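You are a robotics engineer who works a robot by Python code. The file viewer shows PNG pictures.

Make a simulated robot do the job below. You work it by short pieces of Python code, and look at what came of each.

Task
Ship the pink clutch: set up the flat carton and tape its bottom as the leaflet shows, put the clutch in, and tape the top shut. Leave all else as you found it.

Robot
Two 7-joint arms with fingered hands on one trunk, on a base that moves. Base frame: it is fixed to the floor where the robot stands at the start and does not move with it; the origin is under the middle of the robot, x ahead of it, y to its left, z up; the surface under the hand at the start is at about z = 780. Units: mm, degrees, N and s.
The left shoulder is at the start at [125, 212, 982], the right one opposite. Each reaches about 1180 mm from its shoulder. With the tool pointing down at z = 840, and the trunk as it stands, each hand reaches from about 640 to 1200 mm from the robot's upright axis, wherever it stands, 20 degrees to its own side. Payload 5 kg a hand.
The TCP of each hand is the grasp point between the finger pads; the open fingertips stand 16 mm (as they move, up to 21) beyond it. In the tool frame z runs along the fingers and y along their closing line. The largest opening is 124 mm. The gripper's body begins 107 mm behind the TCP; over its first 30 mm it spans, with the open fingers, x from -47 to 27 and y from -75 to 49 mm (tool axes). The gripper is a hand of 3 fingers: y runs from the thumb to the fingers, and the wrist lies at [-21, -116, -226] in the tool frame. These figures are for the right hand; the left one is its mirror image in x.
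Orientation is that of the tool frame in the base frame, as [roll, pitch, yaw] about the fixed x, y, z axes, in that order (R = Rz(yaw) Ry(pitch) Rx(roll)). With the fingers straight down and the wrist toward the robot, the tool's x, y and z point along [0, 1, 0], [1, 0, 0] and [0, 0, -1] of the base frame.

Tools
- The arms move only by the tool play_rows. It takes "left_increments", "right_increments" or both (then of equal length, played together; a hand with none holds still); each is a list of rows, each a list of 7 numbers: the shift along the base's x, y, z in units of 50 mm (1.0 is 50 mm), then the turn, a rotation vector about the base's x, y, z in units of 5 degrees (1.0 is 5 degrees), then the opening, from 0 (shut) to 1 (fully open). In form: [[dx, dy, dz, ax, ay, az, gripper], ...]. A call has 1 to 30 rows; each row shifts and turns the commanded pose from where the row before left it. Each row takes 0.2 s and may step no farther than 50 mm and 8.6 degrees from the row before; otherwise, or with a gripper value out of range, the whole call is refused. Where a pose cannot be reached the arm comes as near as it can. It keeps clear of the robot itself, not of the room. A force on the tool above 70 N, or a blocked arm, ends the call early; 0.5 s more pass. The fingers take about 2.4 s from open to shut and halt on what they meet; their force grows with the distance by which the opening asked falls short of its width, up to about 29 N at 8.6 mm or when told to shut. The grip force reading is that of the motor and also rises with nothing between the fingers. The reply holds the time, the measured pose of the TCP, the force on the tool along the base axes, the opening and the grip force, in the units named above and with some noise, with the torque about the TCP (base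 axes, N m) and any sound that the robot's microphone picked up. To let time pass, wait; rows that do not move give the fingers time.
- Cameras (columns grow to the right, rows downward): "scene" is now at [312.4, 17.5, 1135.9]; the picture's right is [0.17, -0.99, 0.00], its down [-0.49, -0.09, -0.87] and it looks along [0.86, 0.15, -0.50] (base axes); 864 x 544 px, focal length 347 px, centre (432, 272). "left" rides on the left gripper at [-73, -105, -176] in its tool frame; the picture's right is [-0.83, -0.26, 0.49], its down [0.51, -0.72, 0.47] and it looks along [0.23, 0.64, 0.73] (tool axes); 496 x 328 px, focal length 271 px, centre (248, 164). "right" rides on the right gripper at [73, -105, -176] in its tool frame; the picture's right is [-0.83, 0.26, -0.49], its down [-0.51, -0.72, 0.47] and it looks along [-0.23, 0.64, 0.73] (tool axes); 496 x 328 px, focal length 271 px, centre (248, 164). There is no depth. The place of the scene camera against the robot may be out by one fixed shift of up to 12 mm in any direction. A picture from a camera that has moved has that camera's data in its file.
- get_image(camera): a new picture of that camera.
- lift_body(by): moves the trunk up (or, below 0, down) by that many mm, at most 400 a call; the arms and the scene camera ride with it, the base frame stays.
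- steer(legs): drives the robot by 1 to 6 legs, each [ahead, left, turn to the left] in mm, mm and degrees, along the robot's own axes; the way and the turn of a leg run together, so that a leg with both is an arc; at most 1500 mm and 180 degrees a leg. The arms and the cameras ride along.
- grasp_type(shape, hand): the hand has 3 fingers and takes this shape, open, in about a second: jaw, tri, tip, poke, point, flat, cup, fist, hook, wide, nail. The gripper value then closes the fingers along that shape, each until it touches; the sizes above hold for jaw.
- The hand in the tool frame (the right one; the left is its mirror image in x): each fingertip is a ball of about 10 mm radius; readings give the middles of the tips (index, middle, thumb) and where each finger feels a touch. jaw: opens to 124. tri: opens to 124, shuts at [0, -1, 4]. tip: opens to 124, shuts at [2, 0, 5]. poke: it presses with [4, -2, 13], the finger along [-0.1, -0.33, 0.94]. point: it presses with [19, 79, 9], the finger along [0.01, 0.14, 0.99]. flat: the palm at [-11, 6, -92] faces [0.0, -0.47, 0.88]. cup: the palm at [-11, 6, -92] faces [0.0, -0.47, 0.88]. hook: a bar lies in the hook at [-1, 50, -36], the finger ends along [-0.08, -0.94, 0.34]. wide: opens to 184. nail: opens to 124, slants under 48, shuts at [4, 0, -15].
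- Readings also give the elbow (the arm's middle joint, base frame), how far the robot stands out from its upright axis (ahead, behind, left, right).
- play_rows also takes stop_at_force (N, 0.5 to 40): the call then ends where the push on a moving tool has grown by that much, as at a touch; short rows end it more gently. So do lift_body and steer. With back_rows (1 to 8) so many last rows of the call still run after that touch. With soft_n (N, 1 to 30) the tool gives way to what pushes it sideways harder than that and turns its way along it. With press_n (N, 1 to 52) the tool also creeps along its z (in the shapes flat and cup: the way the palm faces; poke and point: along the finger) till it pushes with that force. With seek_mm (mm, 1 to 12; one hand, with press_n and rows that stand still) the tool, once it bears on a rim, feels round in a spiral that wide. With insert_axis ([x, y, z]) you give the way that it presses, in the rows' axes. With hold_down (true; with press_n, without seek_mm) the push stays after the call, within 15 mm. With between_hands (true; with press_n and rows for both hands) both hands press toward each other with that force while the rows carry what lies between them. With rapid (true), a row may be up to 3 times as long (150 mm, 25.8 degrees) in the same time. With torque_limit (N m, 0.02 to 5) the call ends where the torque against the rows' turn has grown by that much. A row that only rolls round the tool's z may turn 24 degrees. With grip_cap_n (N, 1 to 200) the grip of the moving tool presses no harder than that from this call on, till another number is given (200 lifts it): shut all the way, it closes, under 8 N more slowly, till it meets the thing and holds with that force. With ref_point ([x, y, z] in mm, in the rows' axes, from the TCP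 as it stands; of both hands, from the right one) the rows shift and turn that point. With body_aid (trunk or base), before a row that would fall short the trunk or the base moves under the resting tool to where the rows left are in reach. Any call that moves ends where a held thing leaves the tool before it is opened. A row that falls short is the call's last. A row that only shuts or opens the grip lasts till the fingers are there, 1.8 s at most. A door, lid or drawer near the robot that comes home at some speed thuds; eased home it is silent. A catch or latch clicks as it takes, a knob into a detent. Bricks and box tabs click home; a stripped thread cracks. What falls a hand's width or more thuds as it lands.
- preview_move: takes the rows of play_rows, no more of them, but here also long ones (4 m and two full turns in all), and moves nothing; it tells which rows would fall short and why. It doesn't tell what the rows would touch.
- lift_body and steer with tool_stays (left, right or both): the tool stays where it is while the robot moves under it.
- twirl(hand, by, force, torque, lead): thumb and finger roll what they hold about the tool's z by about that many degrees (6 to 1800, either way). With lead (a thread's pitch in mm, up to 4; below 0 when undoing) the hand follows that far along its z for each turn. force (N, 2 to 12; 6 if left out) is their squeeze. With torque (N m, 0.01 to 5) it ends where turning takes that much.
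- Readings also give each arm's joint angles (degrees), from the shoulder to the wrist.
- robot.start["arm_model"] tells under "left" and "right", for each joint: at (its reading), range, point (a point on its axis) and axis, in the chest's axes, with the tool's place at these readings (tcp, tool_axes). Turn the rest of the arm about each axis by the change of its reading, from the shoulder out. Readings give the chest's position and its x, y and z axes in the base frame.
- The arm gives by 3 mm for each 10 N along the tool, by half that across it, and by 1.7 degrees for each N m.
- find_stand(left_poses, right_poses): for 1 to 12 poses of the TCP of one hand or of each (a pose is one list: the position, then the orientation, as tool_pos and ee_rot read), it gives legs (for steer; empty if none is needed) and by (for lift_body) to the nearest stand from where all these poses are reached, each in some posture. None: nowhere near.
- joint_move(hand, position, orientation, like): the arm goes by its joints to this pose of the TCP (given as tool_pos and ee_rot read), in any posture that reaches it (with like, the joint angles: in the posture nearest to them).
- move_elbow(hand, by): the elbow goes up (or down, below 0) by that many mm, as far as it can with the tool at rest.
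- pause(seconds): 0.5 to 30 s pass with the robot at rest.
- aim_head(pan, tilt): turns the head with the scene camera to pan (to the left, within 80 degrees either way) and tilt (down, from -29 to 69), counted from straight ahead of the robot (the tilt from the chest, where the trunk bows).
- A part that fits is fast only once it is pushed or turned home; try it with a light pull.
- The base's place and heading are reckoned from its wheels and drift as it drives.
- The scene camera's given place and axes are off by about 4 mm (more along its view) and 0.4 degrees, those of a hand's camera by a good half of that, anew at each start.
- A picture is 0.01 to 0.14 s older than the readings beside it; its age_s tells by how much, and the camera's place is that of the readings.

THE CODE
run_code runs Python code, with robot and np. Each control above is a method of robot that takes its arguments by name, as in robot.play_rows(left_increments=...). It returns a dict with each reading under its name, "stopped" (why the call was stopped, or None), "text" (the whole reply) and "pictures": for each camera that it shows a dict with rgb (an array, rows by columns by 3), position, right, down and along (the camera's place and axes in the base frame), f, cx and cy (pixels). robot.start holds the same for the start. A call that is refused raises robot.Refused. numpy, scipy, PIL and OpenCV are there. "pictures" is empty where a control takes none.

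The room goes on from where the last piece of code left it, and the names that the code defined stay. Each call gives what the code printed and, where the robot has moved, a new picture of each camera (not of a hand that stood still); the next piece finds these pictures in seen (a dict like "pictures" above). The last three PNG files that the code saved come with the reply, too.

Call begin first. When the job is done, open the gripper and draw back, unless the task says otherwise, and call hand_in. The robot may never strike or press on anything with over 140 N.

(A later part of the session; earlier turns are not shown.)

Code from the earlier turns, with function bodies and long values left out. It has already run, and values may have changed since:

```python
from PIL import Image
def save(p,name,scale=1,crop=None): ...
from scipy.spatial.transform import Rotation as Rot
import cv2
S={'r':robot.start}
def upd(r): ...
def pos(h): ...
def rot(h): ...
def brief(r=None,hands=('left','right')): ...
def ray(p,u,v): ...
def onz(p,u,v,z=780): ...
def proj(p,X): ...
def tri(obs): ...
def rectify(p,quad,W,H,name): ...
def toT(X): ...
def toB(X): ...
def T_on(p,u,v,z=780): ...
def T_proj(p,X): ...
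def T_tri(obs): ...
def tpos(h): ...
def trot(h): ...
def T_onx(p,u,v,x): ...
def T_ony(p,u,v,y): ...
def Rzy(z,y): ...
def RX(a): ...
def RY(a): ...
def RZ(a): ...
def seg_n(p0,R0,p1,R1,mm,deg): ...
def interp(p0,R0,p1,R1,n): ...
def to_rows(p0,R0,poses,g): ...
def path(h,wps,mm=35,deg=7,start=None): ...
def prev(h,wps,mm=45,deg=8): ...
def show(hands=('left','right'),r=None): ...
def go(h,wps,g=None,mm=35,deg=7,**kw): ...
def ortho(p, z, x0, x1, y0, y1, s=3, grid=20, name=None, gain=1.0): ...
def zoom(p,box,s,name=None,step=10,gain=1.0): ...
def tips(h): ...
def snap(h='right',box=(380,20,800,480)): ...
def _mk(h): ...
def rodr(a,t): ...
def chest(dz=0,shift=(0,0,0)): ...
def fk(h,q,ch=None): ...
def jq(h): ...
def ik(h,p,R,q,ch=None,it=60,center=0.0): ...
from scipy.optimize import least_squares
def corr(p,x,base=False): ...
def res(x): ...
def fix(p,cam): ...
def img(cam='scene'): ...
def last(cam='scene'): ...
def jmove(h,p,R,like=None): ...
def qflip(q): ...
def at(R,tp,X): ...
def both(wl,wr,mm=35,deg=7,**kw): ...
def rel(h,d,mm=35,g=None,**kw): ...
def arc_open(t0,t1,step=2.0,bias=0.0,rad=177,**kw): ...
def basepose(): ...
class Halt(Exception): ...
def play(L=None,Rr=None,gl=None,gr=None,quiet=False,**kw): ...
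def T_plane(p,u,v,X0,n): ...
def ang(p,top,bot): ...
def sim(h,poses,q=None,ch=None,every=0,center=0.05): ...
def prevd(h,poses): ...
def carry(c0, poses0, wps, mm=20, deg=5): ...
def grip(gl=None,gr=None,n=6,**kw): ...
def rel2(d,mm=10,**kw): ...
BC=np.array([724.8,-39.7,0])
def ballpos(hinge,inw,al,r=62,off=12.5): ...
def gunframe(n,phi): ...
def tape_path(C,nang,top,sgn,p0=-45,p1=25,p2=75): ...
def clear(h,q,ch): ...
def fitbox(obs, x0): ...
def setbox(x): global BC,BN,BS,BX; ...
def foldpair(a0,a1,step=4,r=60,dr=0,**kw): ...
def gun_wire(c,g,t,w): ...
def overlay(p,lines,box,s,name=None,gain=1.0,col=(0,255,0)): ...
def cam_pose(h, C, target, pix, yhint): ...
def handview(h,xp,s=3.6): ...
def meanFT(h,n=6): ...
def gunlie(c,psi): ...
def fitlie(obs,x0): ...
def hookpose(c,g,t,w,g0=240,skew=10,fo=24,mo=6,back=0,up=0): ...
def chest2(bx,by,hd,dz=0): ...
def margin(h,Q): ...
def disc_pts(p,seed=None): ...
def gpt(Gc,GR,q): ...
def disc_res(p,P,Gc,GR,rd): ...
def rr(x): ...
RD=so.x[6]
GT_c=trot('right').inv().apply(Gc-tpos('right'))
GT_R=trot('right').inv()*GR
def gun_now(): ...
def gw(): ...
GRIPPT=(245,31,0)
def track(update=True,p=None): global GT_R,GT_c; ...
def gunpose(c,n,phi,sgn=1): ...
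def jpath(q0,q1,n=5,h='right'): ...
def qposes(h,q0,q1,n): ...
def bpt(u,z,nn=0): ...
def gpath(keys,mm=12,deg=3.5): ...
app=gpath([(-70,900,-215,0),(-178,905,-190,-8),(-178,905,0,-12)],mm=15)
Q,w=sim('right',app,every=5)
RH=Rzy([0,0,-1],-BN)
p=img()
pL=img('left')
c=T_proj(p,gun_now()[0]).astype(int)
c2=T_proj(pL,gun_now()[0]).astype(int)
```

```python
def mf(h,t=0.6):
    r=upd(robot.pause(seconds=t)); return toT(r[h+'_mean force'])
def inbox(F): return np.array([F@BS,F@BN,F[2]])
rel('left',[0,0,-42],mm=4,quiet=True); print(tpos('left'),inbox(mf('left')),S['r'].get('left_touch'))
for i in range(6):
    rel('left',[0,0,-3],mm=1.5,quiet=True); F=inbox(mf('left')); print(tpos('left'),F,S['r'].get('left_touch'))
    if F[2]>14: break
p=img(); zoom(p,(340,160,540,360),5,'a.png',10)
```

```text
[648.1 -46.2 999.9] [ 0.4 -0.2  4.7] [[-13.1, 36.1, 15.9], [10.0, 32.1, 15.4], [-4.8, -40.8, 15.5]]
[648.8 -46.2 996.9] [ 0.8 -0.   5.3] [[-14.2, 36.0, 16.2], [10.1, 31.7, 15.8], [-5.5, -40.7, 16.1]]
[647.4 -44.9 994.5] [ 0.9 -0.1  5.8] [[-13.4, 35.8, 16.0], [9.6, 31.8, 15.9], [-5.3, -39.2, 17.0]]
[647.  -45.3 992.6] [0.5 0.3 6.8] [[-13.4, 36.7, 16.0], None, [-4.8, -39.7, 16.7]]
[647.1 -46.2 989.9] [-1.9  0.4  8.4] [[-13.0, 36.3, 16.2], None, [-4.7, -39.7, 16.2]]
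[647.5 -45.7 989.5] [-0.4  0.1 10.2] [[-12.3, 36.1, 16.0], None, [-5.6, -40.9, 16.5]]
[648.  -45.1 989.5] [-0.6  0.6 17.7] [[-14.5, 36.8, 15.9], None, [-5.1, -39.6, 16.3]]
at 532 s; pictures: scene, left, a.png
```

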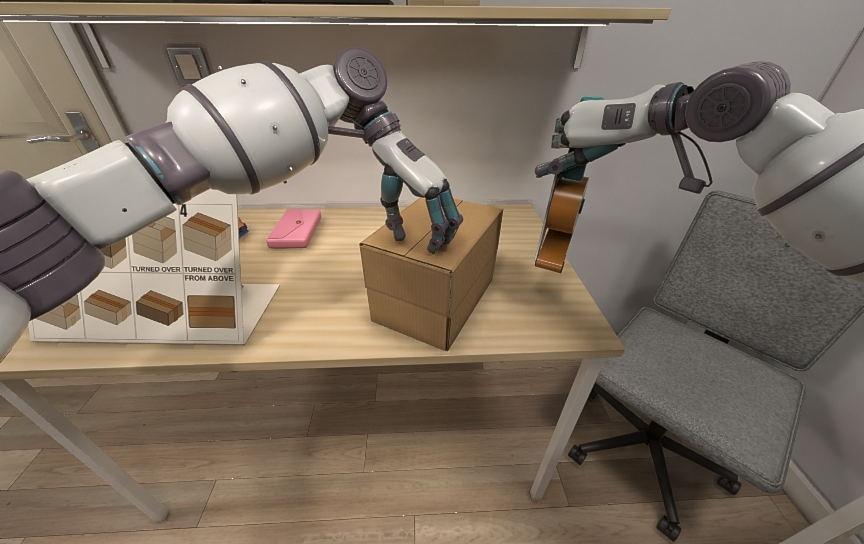

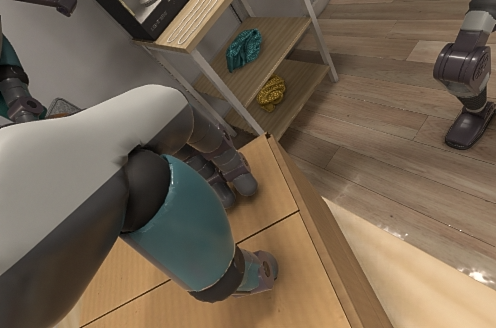

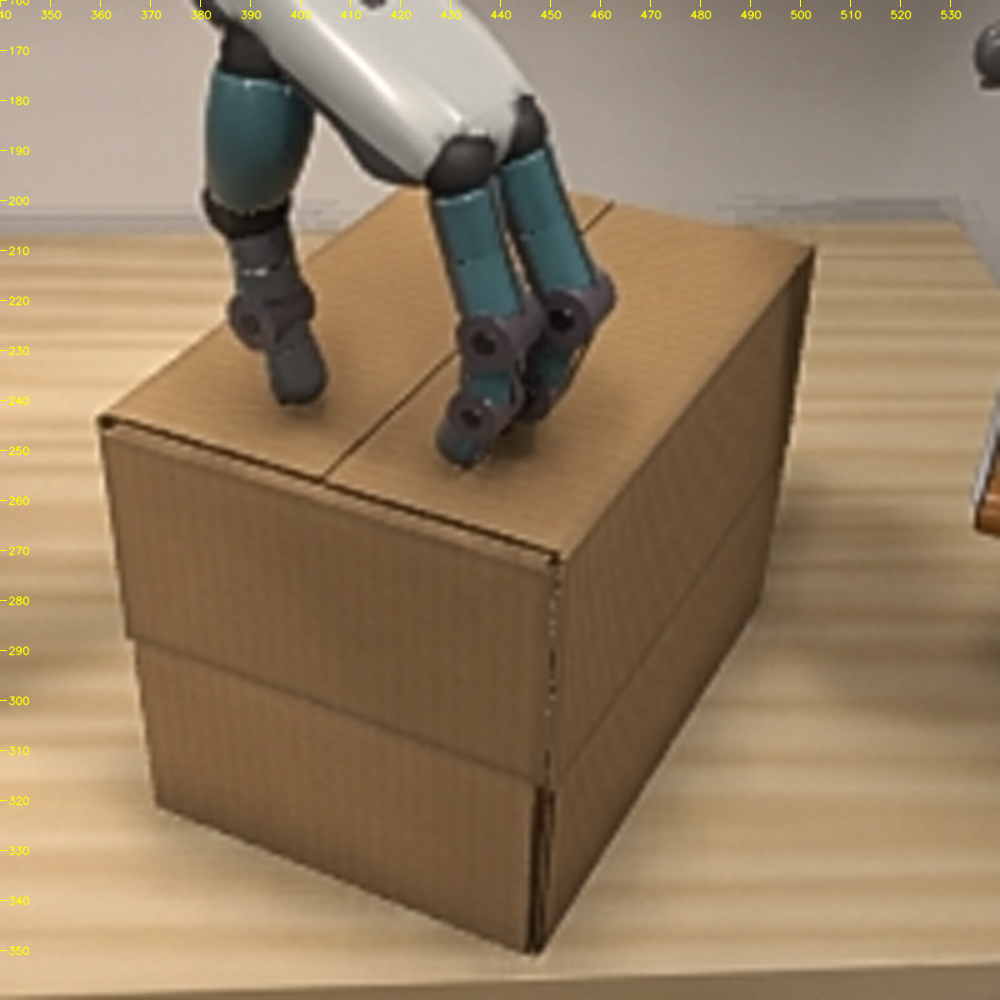

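```python
play(L=[(tpos('left'),trot('left'))]*5,press_n=15,hold_down=True)
p=img()
setbox(fitbox([(p,404.5,256.2,(127,0,974)),(p,462.5,200.5,(-127,0,974)),(p,359.5,243.3,(131,91,974)),(p,453,271,(129,-91,974)),(p,503.3,209,(-131,-91,974)),(p,371,321,(132,85,783)),(p,365,287.3,(132,90,872)),(p,492,280,(-126,-91,779.5))],BX))
def gstate():
    c,R=gun_now();M=R.as_matrix();return np.array([(c-BC)@BS,c[2],(c-BC)@BN,np.degrees(np.arctan2(M[:,0]@BS,M[2,0]))])
print(gstate())
play(Rr=gpath([gstate(),(-178,905,-190,-8),(-178,912,0,-13)],mm=15)); show(['left']); print(gstate()); track()
```

```text
t 533.6 stopped: None
  L [647.7 -45.2 989.7] z [0.01, 0.0, -1.0] y [-0.5, -0.87, -0.0] F [ 0.6 -1.6 15.1] T [0.06, 0.13, 0.02] gap 49.2 gf 0.1 jaw J [120, 25, -76, 74, 118, -89, -69] elb [ 406.  340. 1130.]
   > left_mean force: [1.19, -1.43, 15.14]
   > left_still pressing with: 15
   > left_touch: [[-13.9, 36.2, 15.6], -, [-5.1, -41.4, 16.6]]
   > right_mean force: [-0.14, -0.09, -4.02]
   > right_touch: [[11.2, -3.7, -61.8], [-12.2, -3.4, -72.5], [28.7, -6.4, -81.9]]
box [720.2 -86.9  60. ] res [-0.6 -0.7  0.7 -1.2 -0.6  0.2 -0.8 -0.1 -0.1 -1.9  0.9  1.   0.3  1.1  0.6  0.5]
[ -68.1  906.2 -214.3   -0.5]
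t 538.3 stopped: None
  R [1013.7 -224.8 1100.4] z [0.83, -0.01, -0.56] y [0.11, 0.98, 0.14] F [ 0.1 -1.2 -4. ] T [-0.08, -0.28, -0.02] gap 1.9 gf 28.8 hook J [115, 22, -47, 44, 87, -48, -94] elb [ 412. -404. 1100.]
   > left_still pressing with: 15
   > left_touch: [[-14.7, 36.1, 16.0], -, [-4.1, -41.0, 15.6]]
   > right_touch: [[12.4, -4.4, -62.4], [-12.4, -2.7, -72.2], [27.6, -5.3, -83.3]]
t 538.3 stopped: None
  L [647.4 -44.9 989.4] z [0.0, -0.0, -1.0] y [-0.5, -0.87, 0.0] F [ 1.2  0.1 15.3] T [0.19, 0.06, 0.01] gap 50.0 gf 0.0 jaw J [120, 25, -75, 74, 118, -89, -68] elb [ 406.  343. 1126.]
   > left_still pressing with: 15
   > left_touch: [[-14.7, 36.1, 16.0], -, [-4.1, -41.0, 15.6]]
   > right_touch: [[12.4, -4.4, -62.4], [-12.4, -2.7, -72.2], [27.6, -5.3, -83.3]]
[-178.6  910.8   -1.4  -13.1]
track: roller moved (g,t,n) [-7.7  7.1  5.8] rot [-0.8  0.4 -1.6] rms 7.01
at 538 s; pictures: scene, right
```

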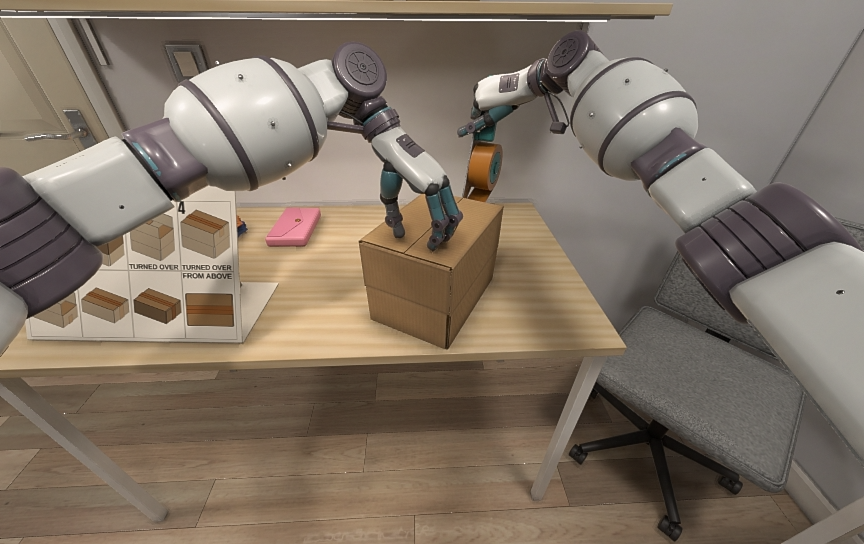

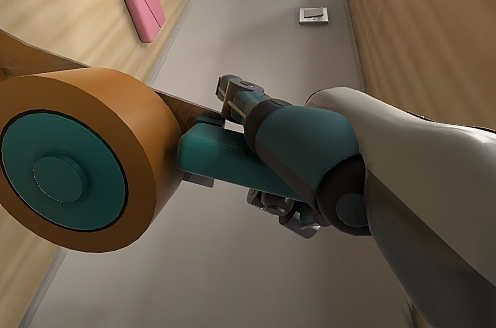

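```python
Rold=GT_R*Rot.from_rotvec(np.radians([0.8,-0.4,1.6])); GT_c=GT_c-Rold.apply([-7.7,7.1,5.8]); GT_R=Rold
def disc_pts(p,seed=None):
    im=cv2.GaussianBlur(p['rgb'],(3,3),0.7).astype(float);R_,G_,B_=im[...,0],im[...,1],im[...,2]
    sc=(G_+B_)/2-R_
    lvl=np.median(sc[150:200,20:40]); teal=(sc>0.45*lvl).astype(np.uint8)
    teal=cv2.morphologyEx(teal,cv2.MORPH_OPEN,np.ones((3,3),np.uint8))
    n,lab,st,cen=cv2.connectedComponentsWithStats(teal)
    c=[i for i in range(1,n) if st[i,4]>1500]; i=min(c,key=lambda i:np.hypot(*(cen[i]-(70,165))))
    cs,_=cv2.findContours((lab==i).astype(np.uint8),cv2.RETR_EXTERNAL,cv2.CHAIN_APPROX_NONE);P=max(cs,key=len)[:,0].astype(float)+0.5
    P=P[(P[:,0]>2)&(P[:,1]>2)];P+= (P-P.mean(0))/np.linalg.norm(P-P.mean(0),axis=1)[:,None]*0.5
    return P[::4]
def track(update=True,p=None):
    global GT_c,GT_R
    p=p or img('right');P=disc_pts(p);c0,R0=gun_now();gp=gpt(c0,R0,GRIPPT)
    def rr(x):
        Gc=c0+x[:3];GR=Rot.from_rotvec(x[3:6])*R0
        return np.r_[disc_res(p,P,Gc,GR,RD)/0.5,R0.inv().apply(gpt(Gc,GR,GRIPPT)-gp)/[3,0.5,1.5]]
    so=least_squares(rr,np.zeros(6),loss='soft_l1');x=so.x;Gc=c0+x[:3];GR=Rot.from_rotvec(x[3:6])*R0;rms=np.std(so.fun[:-3]*0.5)
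    print('track: roller moved (g,t,n)',R0.inv().apply(x[:3]),'rot',np.degrees(R0.inv().apply(x[3:6])),'rms %.2f'%rms)
    if update and rms<0.6: GT_c=trot('right').inv().apply(Gc-tpos('right'));GT_R=trot('right').inv()*GR
    return p
pR=track(); p=img(); print(gstate(),GT_c)
c,R=gun_now();M=R.as_matrix()
W=gw()+[[gpt(c,R,(170,74,-27)),gpt(c,R,(183,74,-27)),gpt(c,R,(183,22,-27)),gpt(c,R,(100,22,-27))],[bpt(-131,974,91),bpt(-131,974,-91)],[bpt(-131,974,0),bpt(131,974,0)]]
Image.fromarray(np.hstack([overlay(p,W,(430,100,530,230),6.1)[:790],overlay(pR,W,(0,10,260,260),3.2,gain=1.8)[:790]])).save('a.png')
```

```text
track: roller moved (g,t,n) [-0.4  0.8  0.1] rot [-0.1  0.6 -0.2] rms 0.25
[-179.2  910.3   -1.3  -13. ] [240.    3.   -8.2]
at 538 s; pictures: a.png
```

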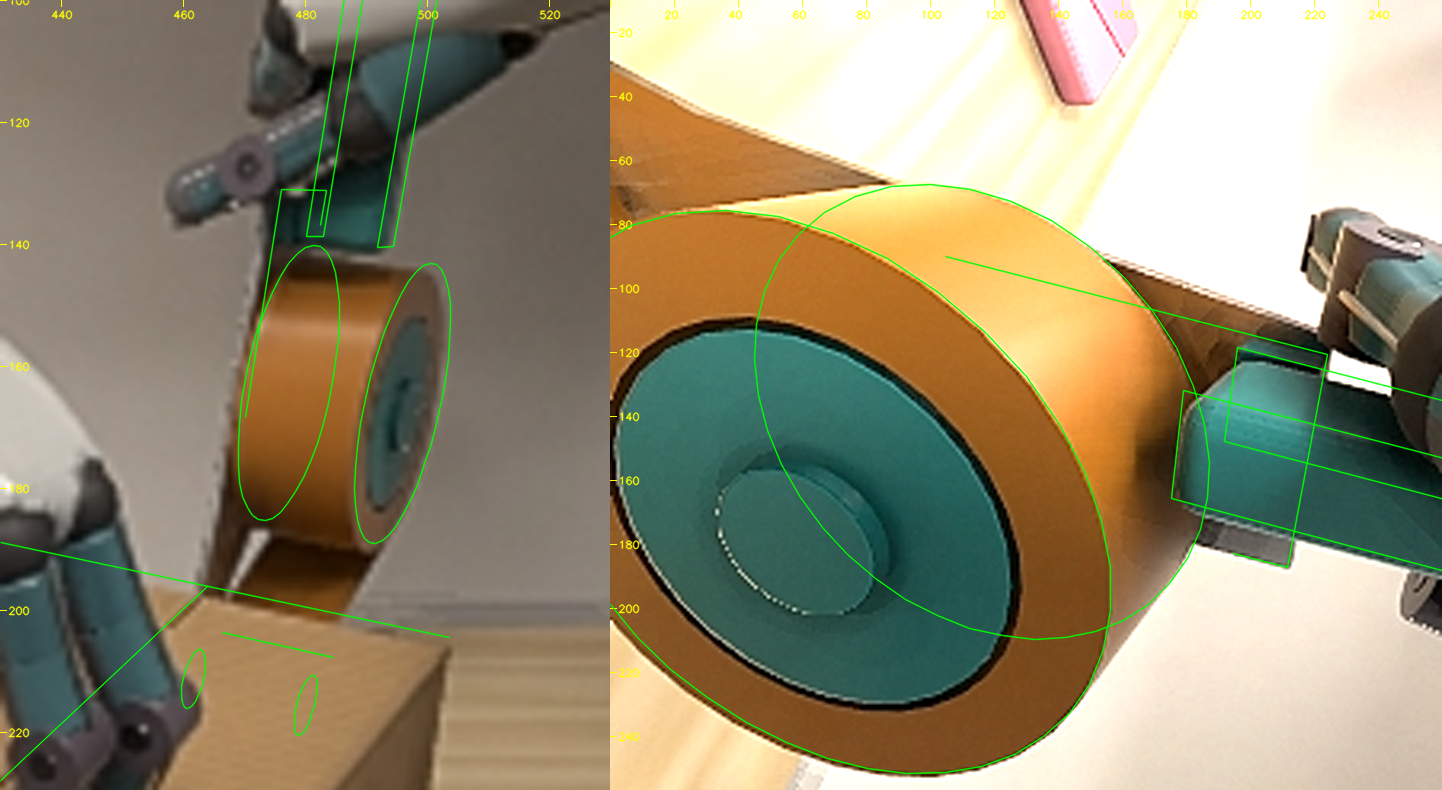

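```python
WG=np.array([0,0,-4.15])
V=gstate().copy(); LOG=[]
def gmove(new,mm=4,deg=2.5,hold=3,**kw):
    # move the commanded roller state (u,z,n,phi); returns contact force in box axes (s,n,z)
    global V
    new=np.array(new,float);p0,R0=gunpose(bpt(*V[:3]),BN,V[3]);ps=gpath([V,new],mm,deg);ps+= [ps[-1]]*hold
    rows=to_rows(p0,R0,ps,0)
    for i in range(0,len(rows),30):
        r=upd(robot.play_rows(right_increments=rows[i:i+30],**kw))
        if r['stopped'] or 'out of reach' in r['text']: show(); raise Halt(str(r['stopped']))
    V=new
    F=inbox(toT(r.get('right_mean force',r['right_force']))-WG)
    extra=[l for l in r['text'].split('\n') if not l.startswith(('left','right','clock','trunk','robot x','stands','chest','head'))]
    LOG.append((V.copy(),gstate(),F)); print('cmd',V,'is',gstate(),'F',F,'L',inbox(toT(r['left_force'])).round(),*extra)
    return F
F=gmove([-160,915,0,-16],mm=5)
while V[0]<-128 and F[0]>-3:
    F=gmove(V+[2,0,0,0],mm=2)
```

```text
cmd [-160.  915.    0.  -16.] is [-159.8  913.7    2.9  -15.9] F [ 0.1 -0.1 -0. ] L [-0. -0. 14.]
cmd [-158.  915.    0.  -16.] is [-159.5  913.1    3.9  -15.9] F [-0.  -0.   0.2] L [ 0. -0. 14.]
cmd [-156.  915.    0.  -16.] is [-155.8  913.9    4.1  -15.9] F [ 0.2 -0.2 -0.2] L [ 0. -0. 15.]
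cmd [-154.  915.    0.  -16.] is [-153.3  913.1    3.6  -15.9] F [ 0.4 -0.   0. ] L [-0.  0. 15.]
cmd [-152.  915.    0.  -16.] is [-152.5  913.3    2.4  -15.9] F [0.  0.1 0.1] L [-1. -0. 15.]
cmd [-150.  915.    0.  -16.] is [-149.5  914.2    2.2  -15.9] F [-0.1  0.2 -0.3] L [-1. -2. 15.]
cmd [-148.  915.    0.  -16.] is [-149.6  912.8    0.8  -15.7] F [-0.7  0.2 -0.3] L [-0.  0. 16.]
cmd [-146.  915.    0.  -16.] is [-149.4  912.6    3.7  -15.8] F [-1.3 -0.1  0.1] L [ 1.  0. 15.]
cmd [-144.  915.    0.  -16.] is [-146.4  913.1    2.2  -15.6] F [-1.5 -0.1  0.1] L [ 1. -1. 15.]
cmd [-142.  915.    0.  -16.] is [-144.7  912.     3.1  -15.3] F [-2.5 -0.1  0.1] L [ 0. -2. 15.]
cmd [-140.  915.    0.  -16.] is [-142.5  909.3    1.3  -15.2] F [-2.9  0.1  0.4] L [ 1. -1. 16.]
cmd [-138.  915.    0.  -16.] is [-141.7  911.3   -0.3  -15. ] F [-3.8 -0.3  0.3] L [ 1. -1. 15.]
at 552 s; pictures: scene, right
```

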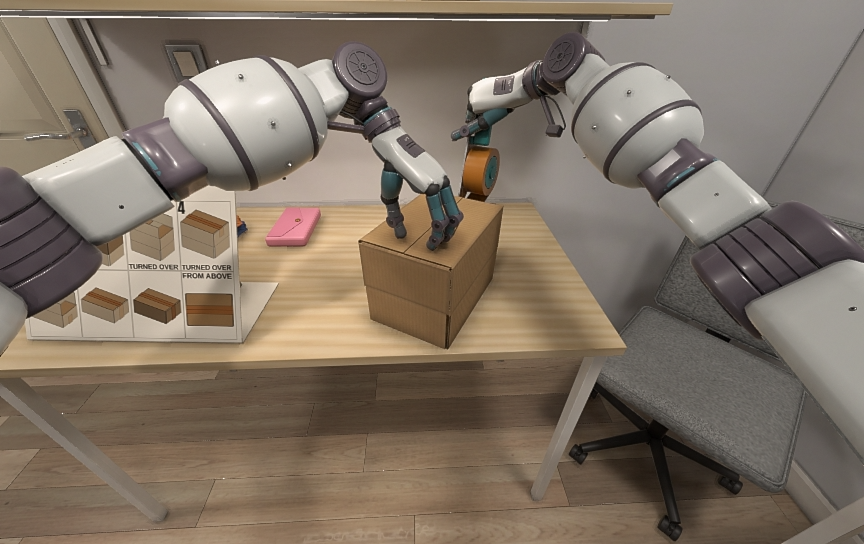

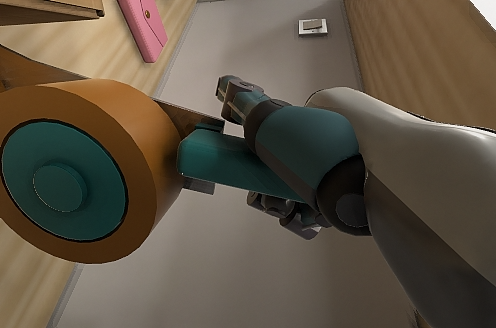

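```python
track(False)
for i in range(4):
    F=gmove(V+[0,4,0,0.2],mm=2)
track(False)
```

```text
track: roller moved (g,t,n) [-1.2  9.3  2.6] rot [-2.7 -0.  -2.2] rms 0.25
cmd [-138.   919.     0.   -15.8] is [-141.6  914.5    1.5  -14.8] F [-3.9 -0.2 -0.5] L [ 1. -0. 14.]
cmd [-138.   923.     0.   -15.6] is [-142.3  918.8    1.1  -14.7] F [-3.2 -0.3  0.1] L [ 1. -1. 16.]
cmd [-138.   927.     0.   -15.4] is [-141.1  923.3    2.   -14.6] F [-3.6  0.1 -0.4] L [ 0. -0. 14.]
cmd [-138.   931.     0.   -15.2] is [-141.6  927.8    1.8  -14.3] F [-3.5 -0.3 -0.2] L [ 0. -1. 15.]
track: roller moved (g,t,n) [-1.1 10.9  1.3] rot [-3.  -0.1 -2.5] rms 0.23
at 556 s; pictures: scene, right
```

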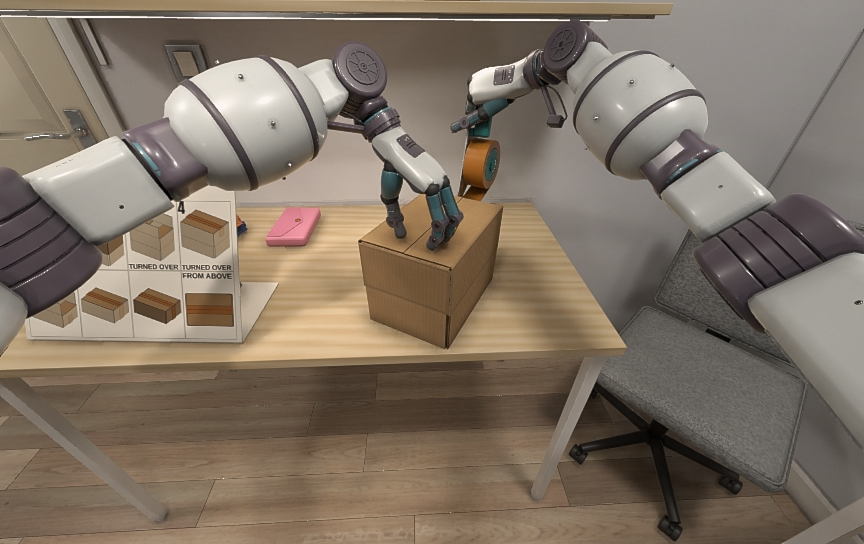

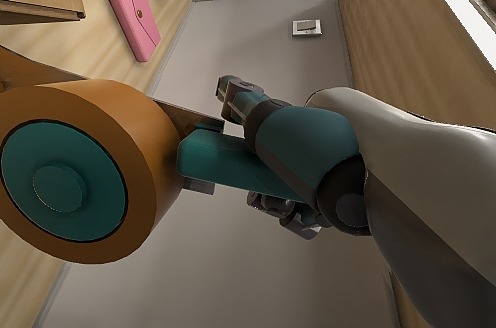

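```python
for i in range(5):
    F=gmove(V+[0,8,0,0.7],mm=2.5)
```

```text
cmd [-138.   939.     0.   -14.5] is [-142.7  935.8    2.2  -13.8] F [-3.5 -0.3 -0.3] L [ 1. -0. 15.]
cmd [-138.   947.     0.   -13.8] is [-141.6  943.2    0.7  -12.9] F [-3.7 -0.2  0.1] L [ 0.  0. 15.]
cmd [-138.   955.     0.   -13.1] is [-142.7  952.7    1.4  -12.2] F [-3.1 -0.3 -0.2] L [ 1. -0. 15.]
cmd [-138.   963.     0.   -12.4] is [-142.6  960.5    1.1  -11.5] F [-3.5 -0.  -0.3] L [ 2. -0. 15.]
cmd [-138.   971.     0.   -11.7] is [-139.3  971.4    1.5  -11.4] F [-3.1 -0.1  1.4] L [-0. -0. 15.]
at 564 s; pictures: scene, right
```

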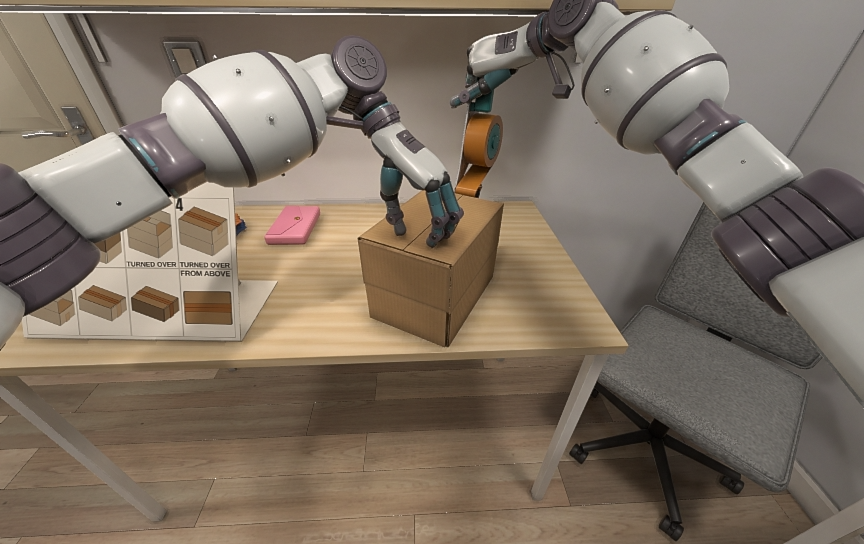

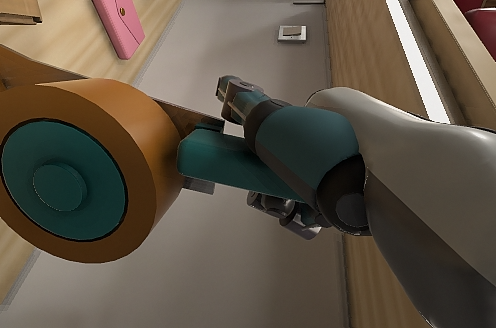

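```python
def comp(phi):
    a=np.radians(phi-7);g=np.array([np.sin(a),np.cos(a)]);t=np.array([-np.cos(a),np.sin(a)]);return 3.2*np.outer(t,t)+0.3*np.outer(g,g)
def aim(u,z,nang,N,phi,nn=0,**kw):
    # true roller place (u,z), surface normal angle from +z toward +s, wanted force
    a=np.radians(nang);Fw=N*np.array([np.sin(a),np.cos(a)]);d=comp(phi)@Fw
    return gmove([u-d[0],z-d[1],nn,phi],**kw)
cu,cz=-137.7,967.8
for na,ph in ((-50,-10),(-35,-7)):
    F=aim(cu+12*np.sin(np.radians(na)),cz+12*np.cos(np.radians(na)),na,4,ph,mm=2,deg=1.5)
cu,cz=-132.5,971.5
for na,ph in ((-35,-4),(-15,0),(0,4)):
    F=aim(cu+12*np.sin(np.radians(na)),cz+12*np.cos(np.radians(na)),na,4.5,ph,mm=2,deg=1.5)
p=img(); zoom(p,(420,150,520,230),9,'a.png',10,1.2)
```

```text
cmd [-139.9  976.6    0.   -10. ] is [-139.2  975.6    0.3  -10.2] F [ 0.1 -0.   0.3] L [ 0.  0. 15.] heard: rip
cmd [-139.9  977.7    0.    -7. ] is [-140.3  976.2    2.8   -7.1] F [ 0.4 -0.1  0.1] L [-1. -1. 14.]
cmd [-133.4  981.2    0.    -4. ] is [-134.6  980.9    3.3   -3.9] F [0.4 0.3 0. ] L [ 0. -0. 15.]
cmd [-133.5  982.     0.     0. ] is [-133.4  979.9    3.6    0.2] F [0.4 0.2 0.3] L [-0. -0. 16.]
cmd [-133.2  982.1    0.     4. ] is [-133.7  979.8    1.     4. ] F [0.3 0.  0.3] L [-0. -0. 14.]
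at 570 s; pictures: scene, right, a.png
```

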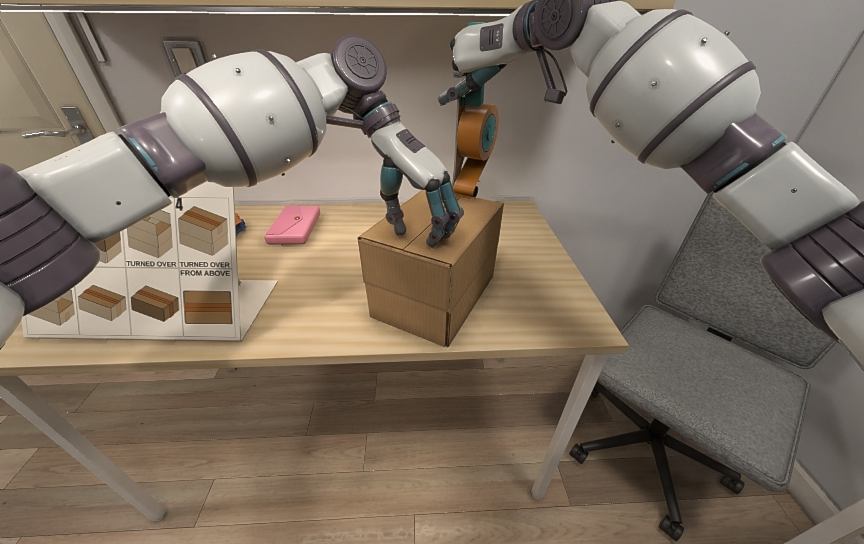

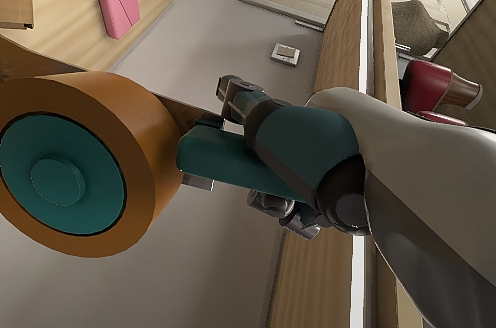

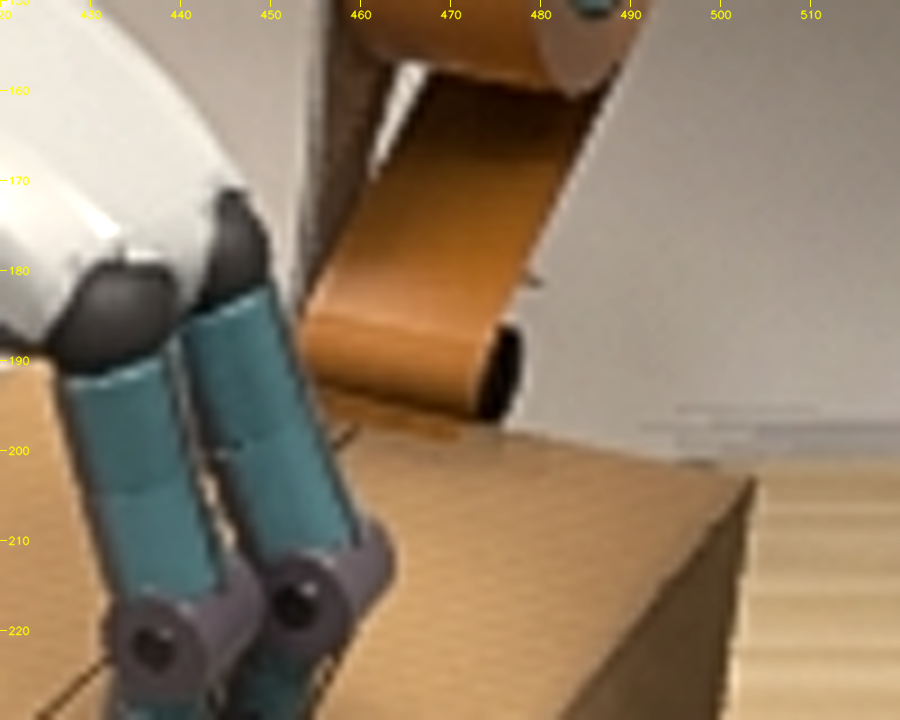

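```python
track(False); print(gstate())
F=gmove(V+[3,-2,0,3],mm=2,deg=1.5)
while V[1]>965 and F[2]<4.5:
    F=gmove(V+[0.5,-1.5,0,0],mm=2)
track(False)
p=img(); zoom(p,(420,150,520,230),9,'a.png',10,1.2)
```

```text
track: roller moved (g,t,n) [ 0.   0.6 -0.1] rot [-1.7 -0.5 -0.1] rms 0.19
[-133.7  979.8    1.     4. ]
cmd [-130.2  980.1    0.     7. ] is [-129.1  979.5   -0.7    6.8] F [-0.1 -0.2  3.2] L [-0. -0. 13.]
cmd [-129.7  978.6    0.     7. ] is [-127.4  980.1   -1.3    6.7] F [-0.8 -0.1  6.6] L [-1. -0. 14.]
track: roller moved (g,t,n) [-0.9  4.   0.2] rot [-1.7 -0.4 -0.9] rms 0.19
at 572 s; pictures: scene, right, a.png
```

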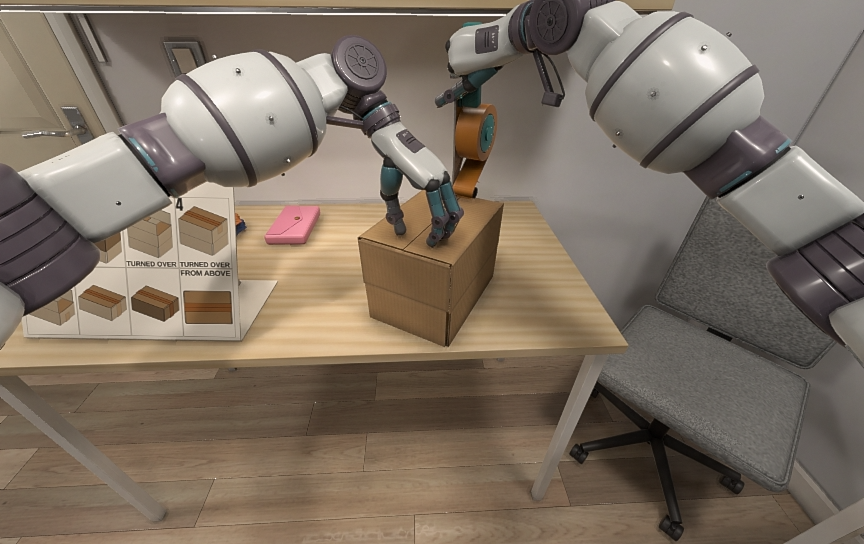

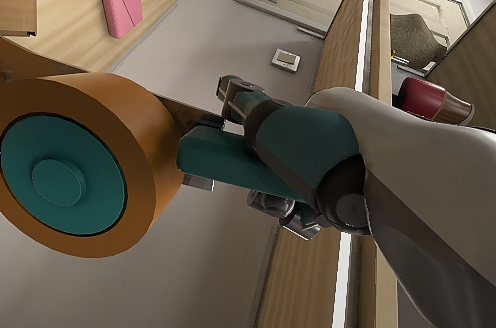

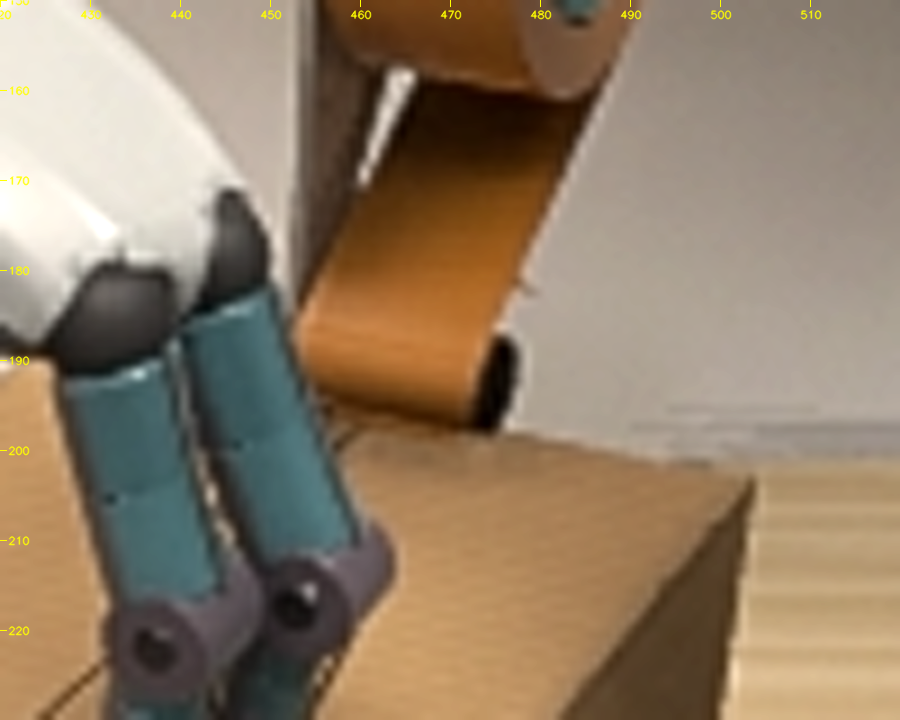

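```python
def roll_top(u1,ph1,n1,N=6.5,step=10,k=0.35):
    u0,ph0,n0=V[0],V[3],V[2];m=max(1,int(round(abs(u1-u0)/step)));F=LOG[-1][2]
    for f in np.linspace(0,1,m+1)[1:]:
        F=gmove([u0+(u1-u0)*f,V[1]+np.clip(k*(F[2]-N),-1.5,1.5),n0+(n1-n0)*f,ph0+(ph1-ph0)*f],mm=3.5,deg=1.5)
        if abs(F[0])>5 or F[2]>14 or F[2]<1: print('odd force');break
roll_top(-70,16,3)
p=img(); zoom(p,(410,150,510,230),9,'a.png',10,1.2)
```

```text
cmd [-119.7  978.7    0.5    8.5] is [-116.8  980.1    2.1    7.9] F [-0.4 -0.3  6.7] L [ 1.  1. 16.]
cmd [-109.8  978.7    1.    10. ] is [-110.2  979.5    0.7   10. ] F [-0.6 -0.1  7.4] L [-1. -0. 16.] heard: rip
cmd [-99.8 979.    1.5  11.5] is [-95.9 978.1   1.2  11.1] F [-0.7 -0.3  6.1] L [-1.  1. 16.]
cmd [-89.9 978.9   2.   13. ] is [-88.  979.8   1.2  12.8] F [ 0.1 -0.4  4.2] L [ 0.  0. 16.] heard: rip
cmd [-79.9 978.1   2.5  14.5] is [-77.9 979.2   1.9  14.4] F [-0.7  0.1  8.2] L [-1. -0. 15.]
cmd [-70.  978.7   3.   16. ] is [-71.8 979.4   1.8  16.1] F [-0.5 -0.4  7. ] L [ 1.  0. 15.]
at 580 s; pictures: scene, right, a.png
```

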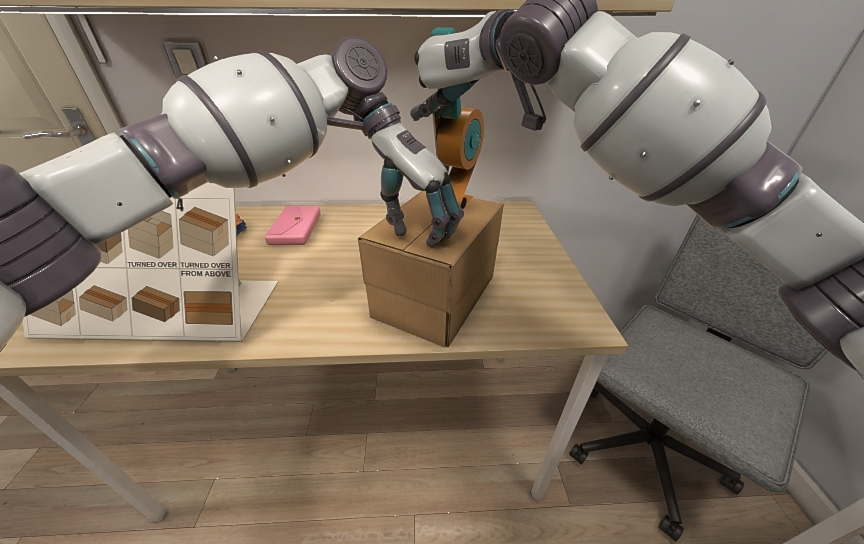

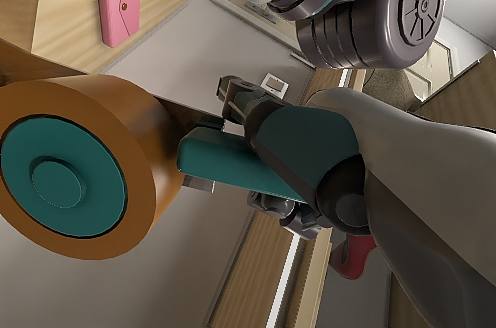

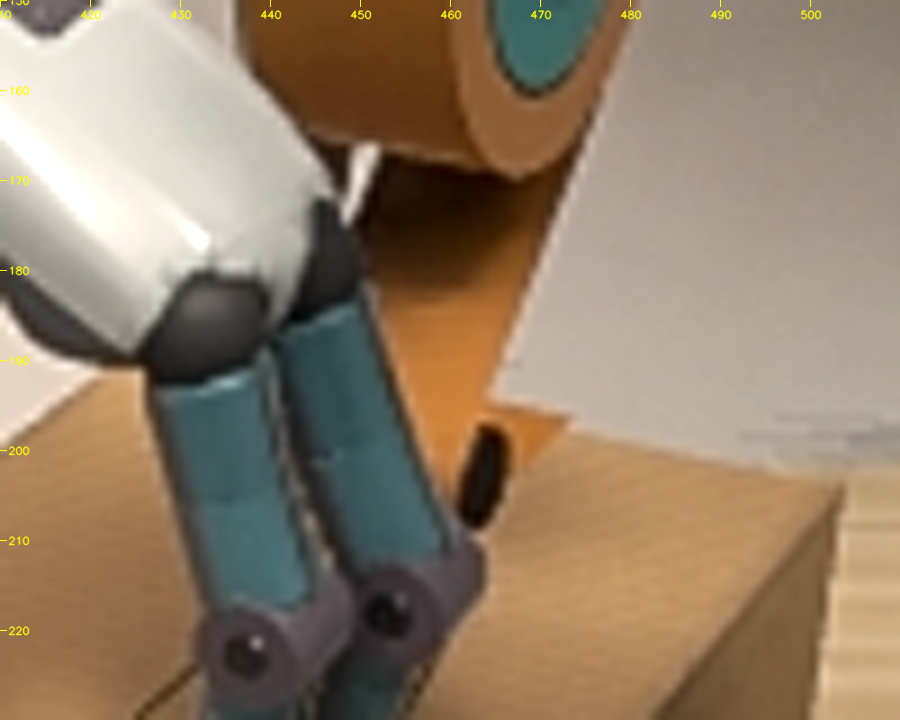

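```python
def hand_spheres(h,p,R,shape):
    sg=1 if h=='right' else -1
    L=[((-21,-116,-226),62),((-12,-75,-172),38),((-8,-45,-140),34),((-5,-10,-118),32),((-3,22,-102),28),((73,-105,-176),28),((40,-90,-176),15)]
    if shape=='hook': L+=[((62,60,-52),13),((57,38,-64),15),((48,5,-85),18),((35,-20,-105),20),((10,48,-42),13),((-15,48,-42),13),((10,15,-38),13),((-15,15,-40),13)]
    else: L+=[((0,-45,-85),18),((0,-52,-50),16),((0,-38,0),13),((9,55,-45),13),((-16,55,-45),13),((9,36,3),12),((-16,36,3),12)]
    return [(p+R.apply(np.array(q)*[sg,1,1]),r) for q,r in L]
def gun_spheres(c,R):
    return [(gpt(c,R,q),r) for q,r in (((109.6,59.9,0),60),((0,0,12),15),((0,0,-14),15),((40,15,-14),18),((180,40,-12),26),((210,31,0),18),((250,31,0),18),((285,31,0),18))]
def mind(A,B): return min(np.linalg.norm(a-b)-r-s for a,r in A for b,s in B)
def rightset(u,z,nn,ph):
    p_,R_=gunpose(bpt(u,z,nn),BN,ph);return hand_spheres('right',p_,R_,'hook')+gun_spheres(p_+R_.apply(GT_c),R_*GT_R)
def leftset():
    _,_,_,pt=fk('left',jq('left'));return hand_spheres('left',tpos('left'),trot('left'),'jaw')+[(pt[3]+(pt[5]-pt[3])*f,r) for f,r in((0,65),(.3,60),(.6,80),(.8,50))]
for ph in (16,5,-5,-15): print(ph,[(u,round(mind(rightset(u,979,3,ph),leftset()))) for u in (-70,-40,-10,20,40)])
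```

```text
16 [(-70, 33), (-40, 19), (-10, -10), (20, -34), (40, -32)]
5 [(-70, 67), (-40, 46), (-10, 24), (20, -5), (40, -24)]
-5 [(-70, 100), (-40, 74), (-10, 49), (20, 26), (40, 6)]
-15 [(-70, 114), (-40, 85), (-10, 56), (20, 29), (40, 13)]
at 580 s; pictures: none, as the robot has not moved
```

```python
roll_top(-45,-3,3,step=6); roll_top(5,-5,3)
p=img(); zoom(p,(380,150,520,270),7,'a.png',10,1.2)
```

```text
cmd [-63.8 978.9   3.   11.2] is [-64.  980.2   1.7  11. ] F [-0.6 -0.1  6.3] L [ 1. -0. 15.] heard: rip
cmd [-57.5 978.8   3.    6.5] is [-56.6 980.3   1.7   6.2] F [-0.5  0.1  6.2] L [-0.  0. 16.]
cmd [-51.2 978.7   3.    1.8] is [-50.2 980.2   1.7   1.3] F [-0.4 -0.   5.9] L [ 0.  0. 16.]
cmd [-45.  978.5   3.   -3. ] is [-41.7 979.6   3.   -3.8] F [-0.4 -0.2  4.9] L [ 0. -0. 16.] heard: rip
cmd [-35.  978.    3.   -3.4] is [-32.8 979.7   2.7  -3.9] F [-0.9 -0.1  7. ] L [-0.  0. 16.]
cmd [-25.  978.1   3.   -3.8] is [-21.7 979.    4.5  -4.3] F [-0.6  0.3  6.2] L [ 0. -1. 16.] heard: rip
cmd [-15.  978.    3.   -4.2] is [-13.9 979.6   3.9  -4.9] F [-0.8 -0.1  5.8] L [-0. -1. 16.]
cmd [ -5.  977.8   3.   -4.6] is [ -3.1 980.    3.3  -5.2] F [-0.9 -0.2  7.9] L [ 1.  0. 15.] heard: rip
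cmd [  5.  978.3   3.   -5. ] is [  8.4 980.6   4.8  -5.9] F [-1.   0.1  6.8] L [-0.  0. 16.]
at 593 s; pictures: scene, right, a.png
```

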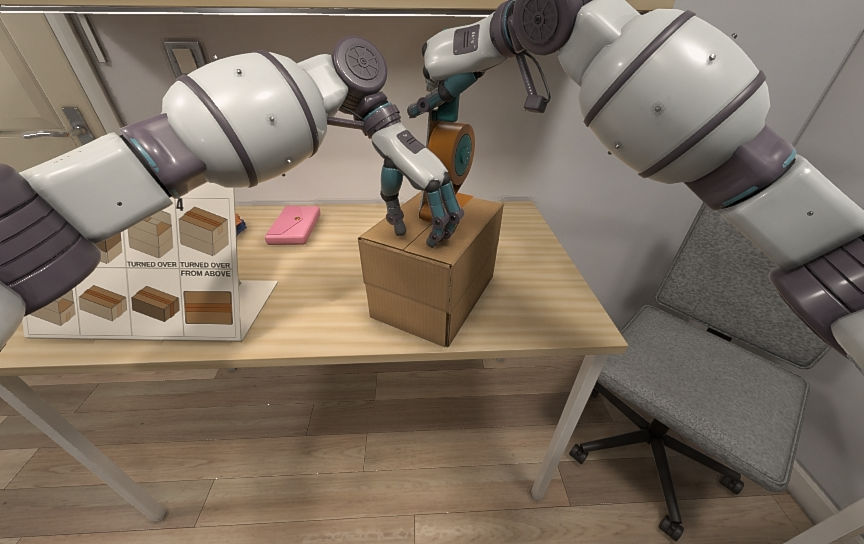

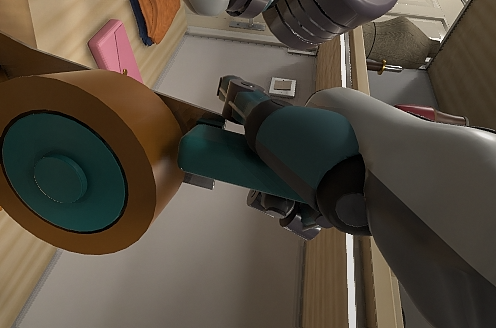

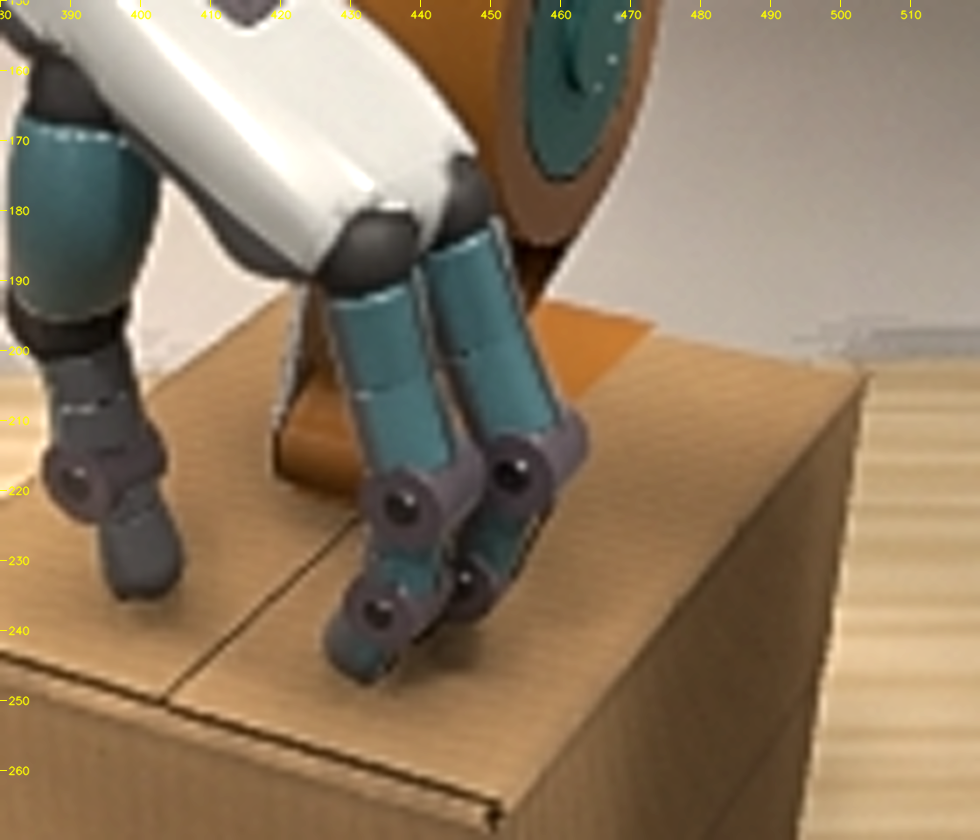

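```python
F=gmove(V+[0,-0.7,0,0])
pl=tpos('left')
go('left',[(pl+[0,0,12],None)],mm=2,quiet=True); F=gmove(V+[0,0,0,0.01])
go('left',[(pl+[0,0,30]+BS*10,None),(pl+[0,0,40]+BS*20+BN*200,None)],mm=15); F=gmove(V+[0,0,0,0.01])
p=img(); zoom(p,(350,150,520,280),6,'a.png',10,1.2)
```

```text
cmd [  5.  977.6   3.   -5. ] is [  9.3 979.9   3.2  -6. ] F [-1.1 -0.   8.7] L [ 0.  1. 15.]
cmd [  5.  977.6   3.   -5. ] is [  8.7 978.1   3.9  -6.2] F [-1.1  0.   9.7] L [-0. -0.  0.]
t 599.8 stopped: None
  L [ 730.5  137.3 1029.7] z [0.0, -0.0, -1.0] y [-0.5, -0.87, 0.0] F [-0.8  0.1 -0.1] T [0.03, -0.0, 0.01] gap 49.4 gf 0.1 jaw J [124, 28, -73, 52, 118, -105, -87] elb [ 398.  365. 1153.]
   > right_touch: [[12.1, -5.5, -62.7], [-13.1, -4.0, -72.3], [27.1, -6.1, -82.7]]
cmd [  5.  977.6   3.   -5. ] is [  8.5 979.    3.3  -6. ] F [-0.5 -0.3  8.1] L [0. 0. 0.]
at 601 s; pictures: scene, left, a.png
```

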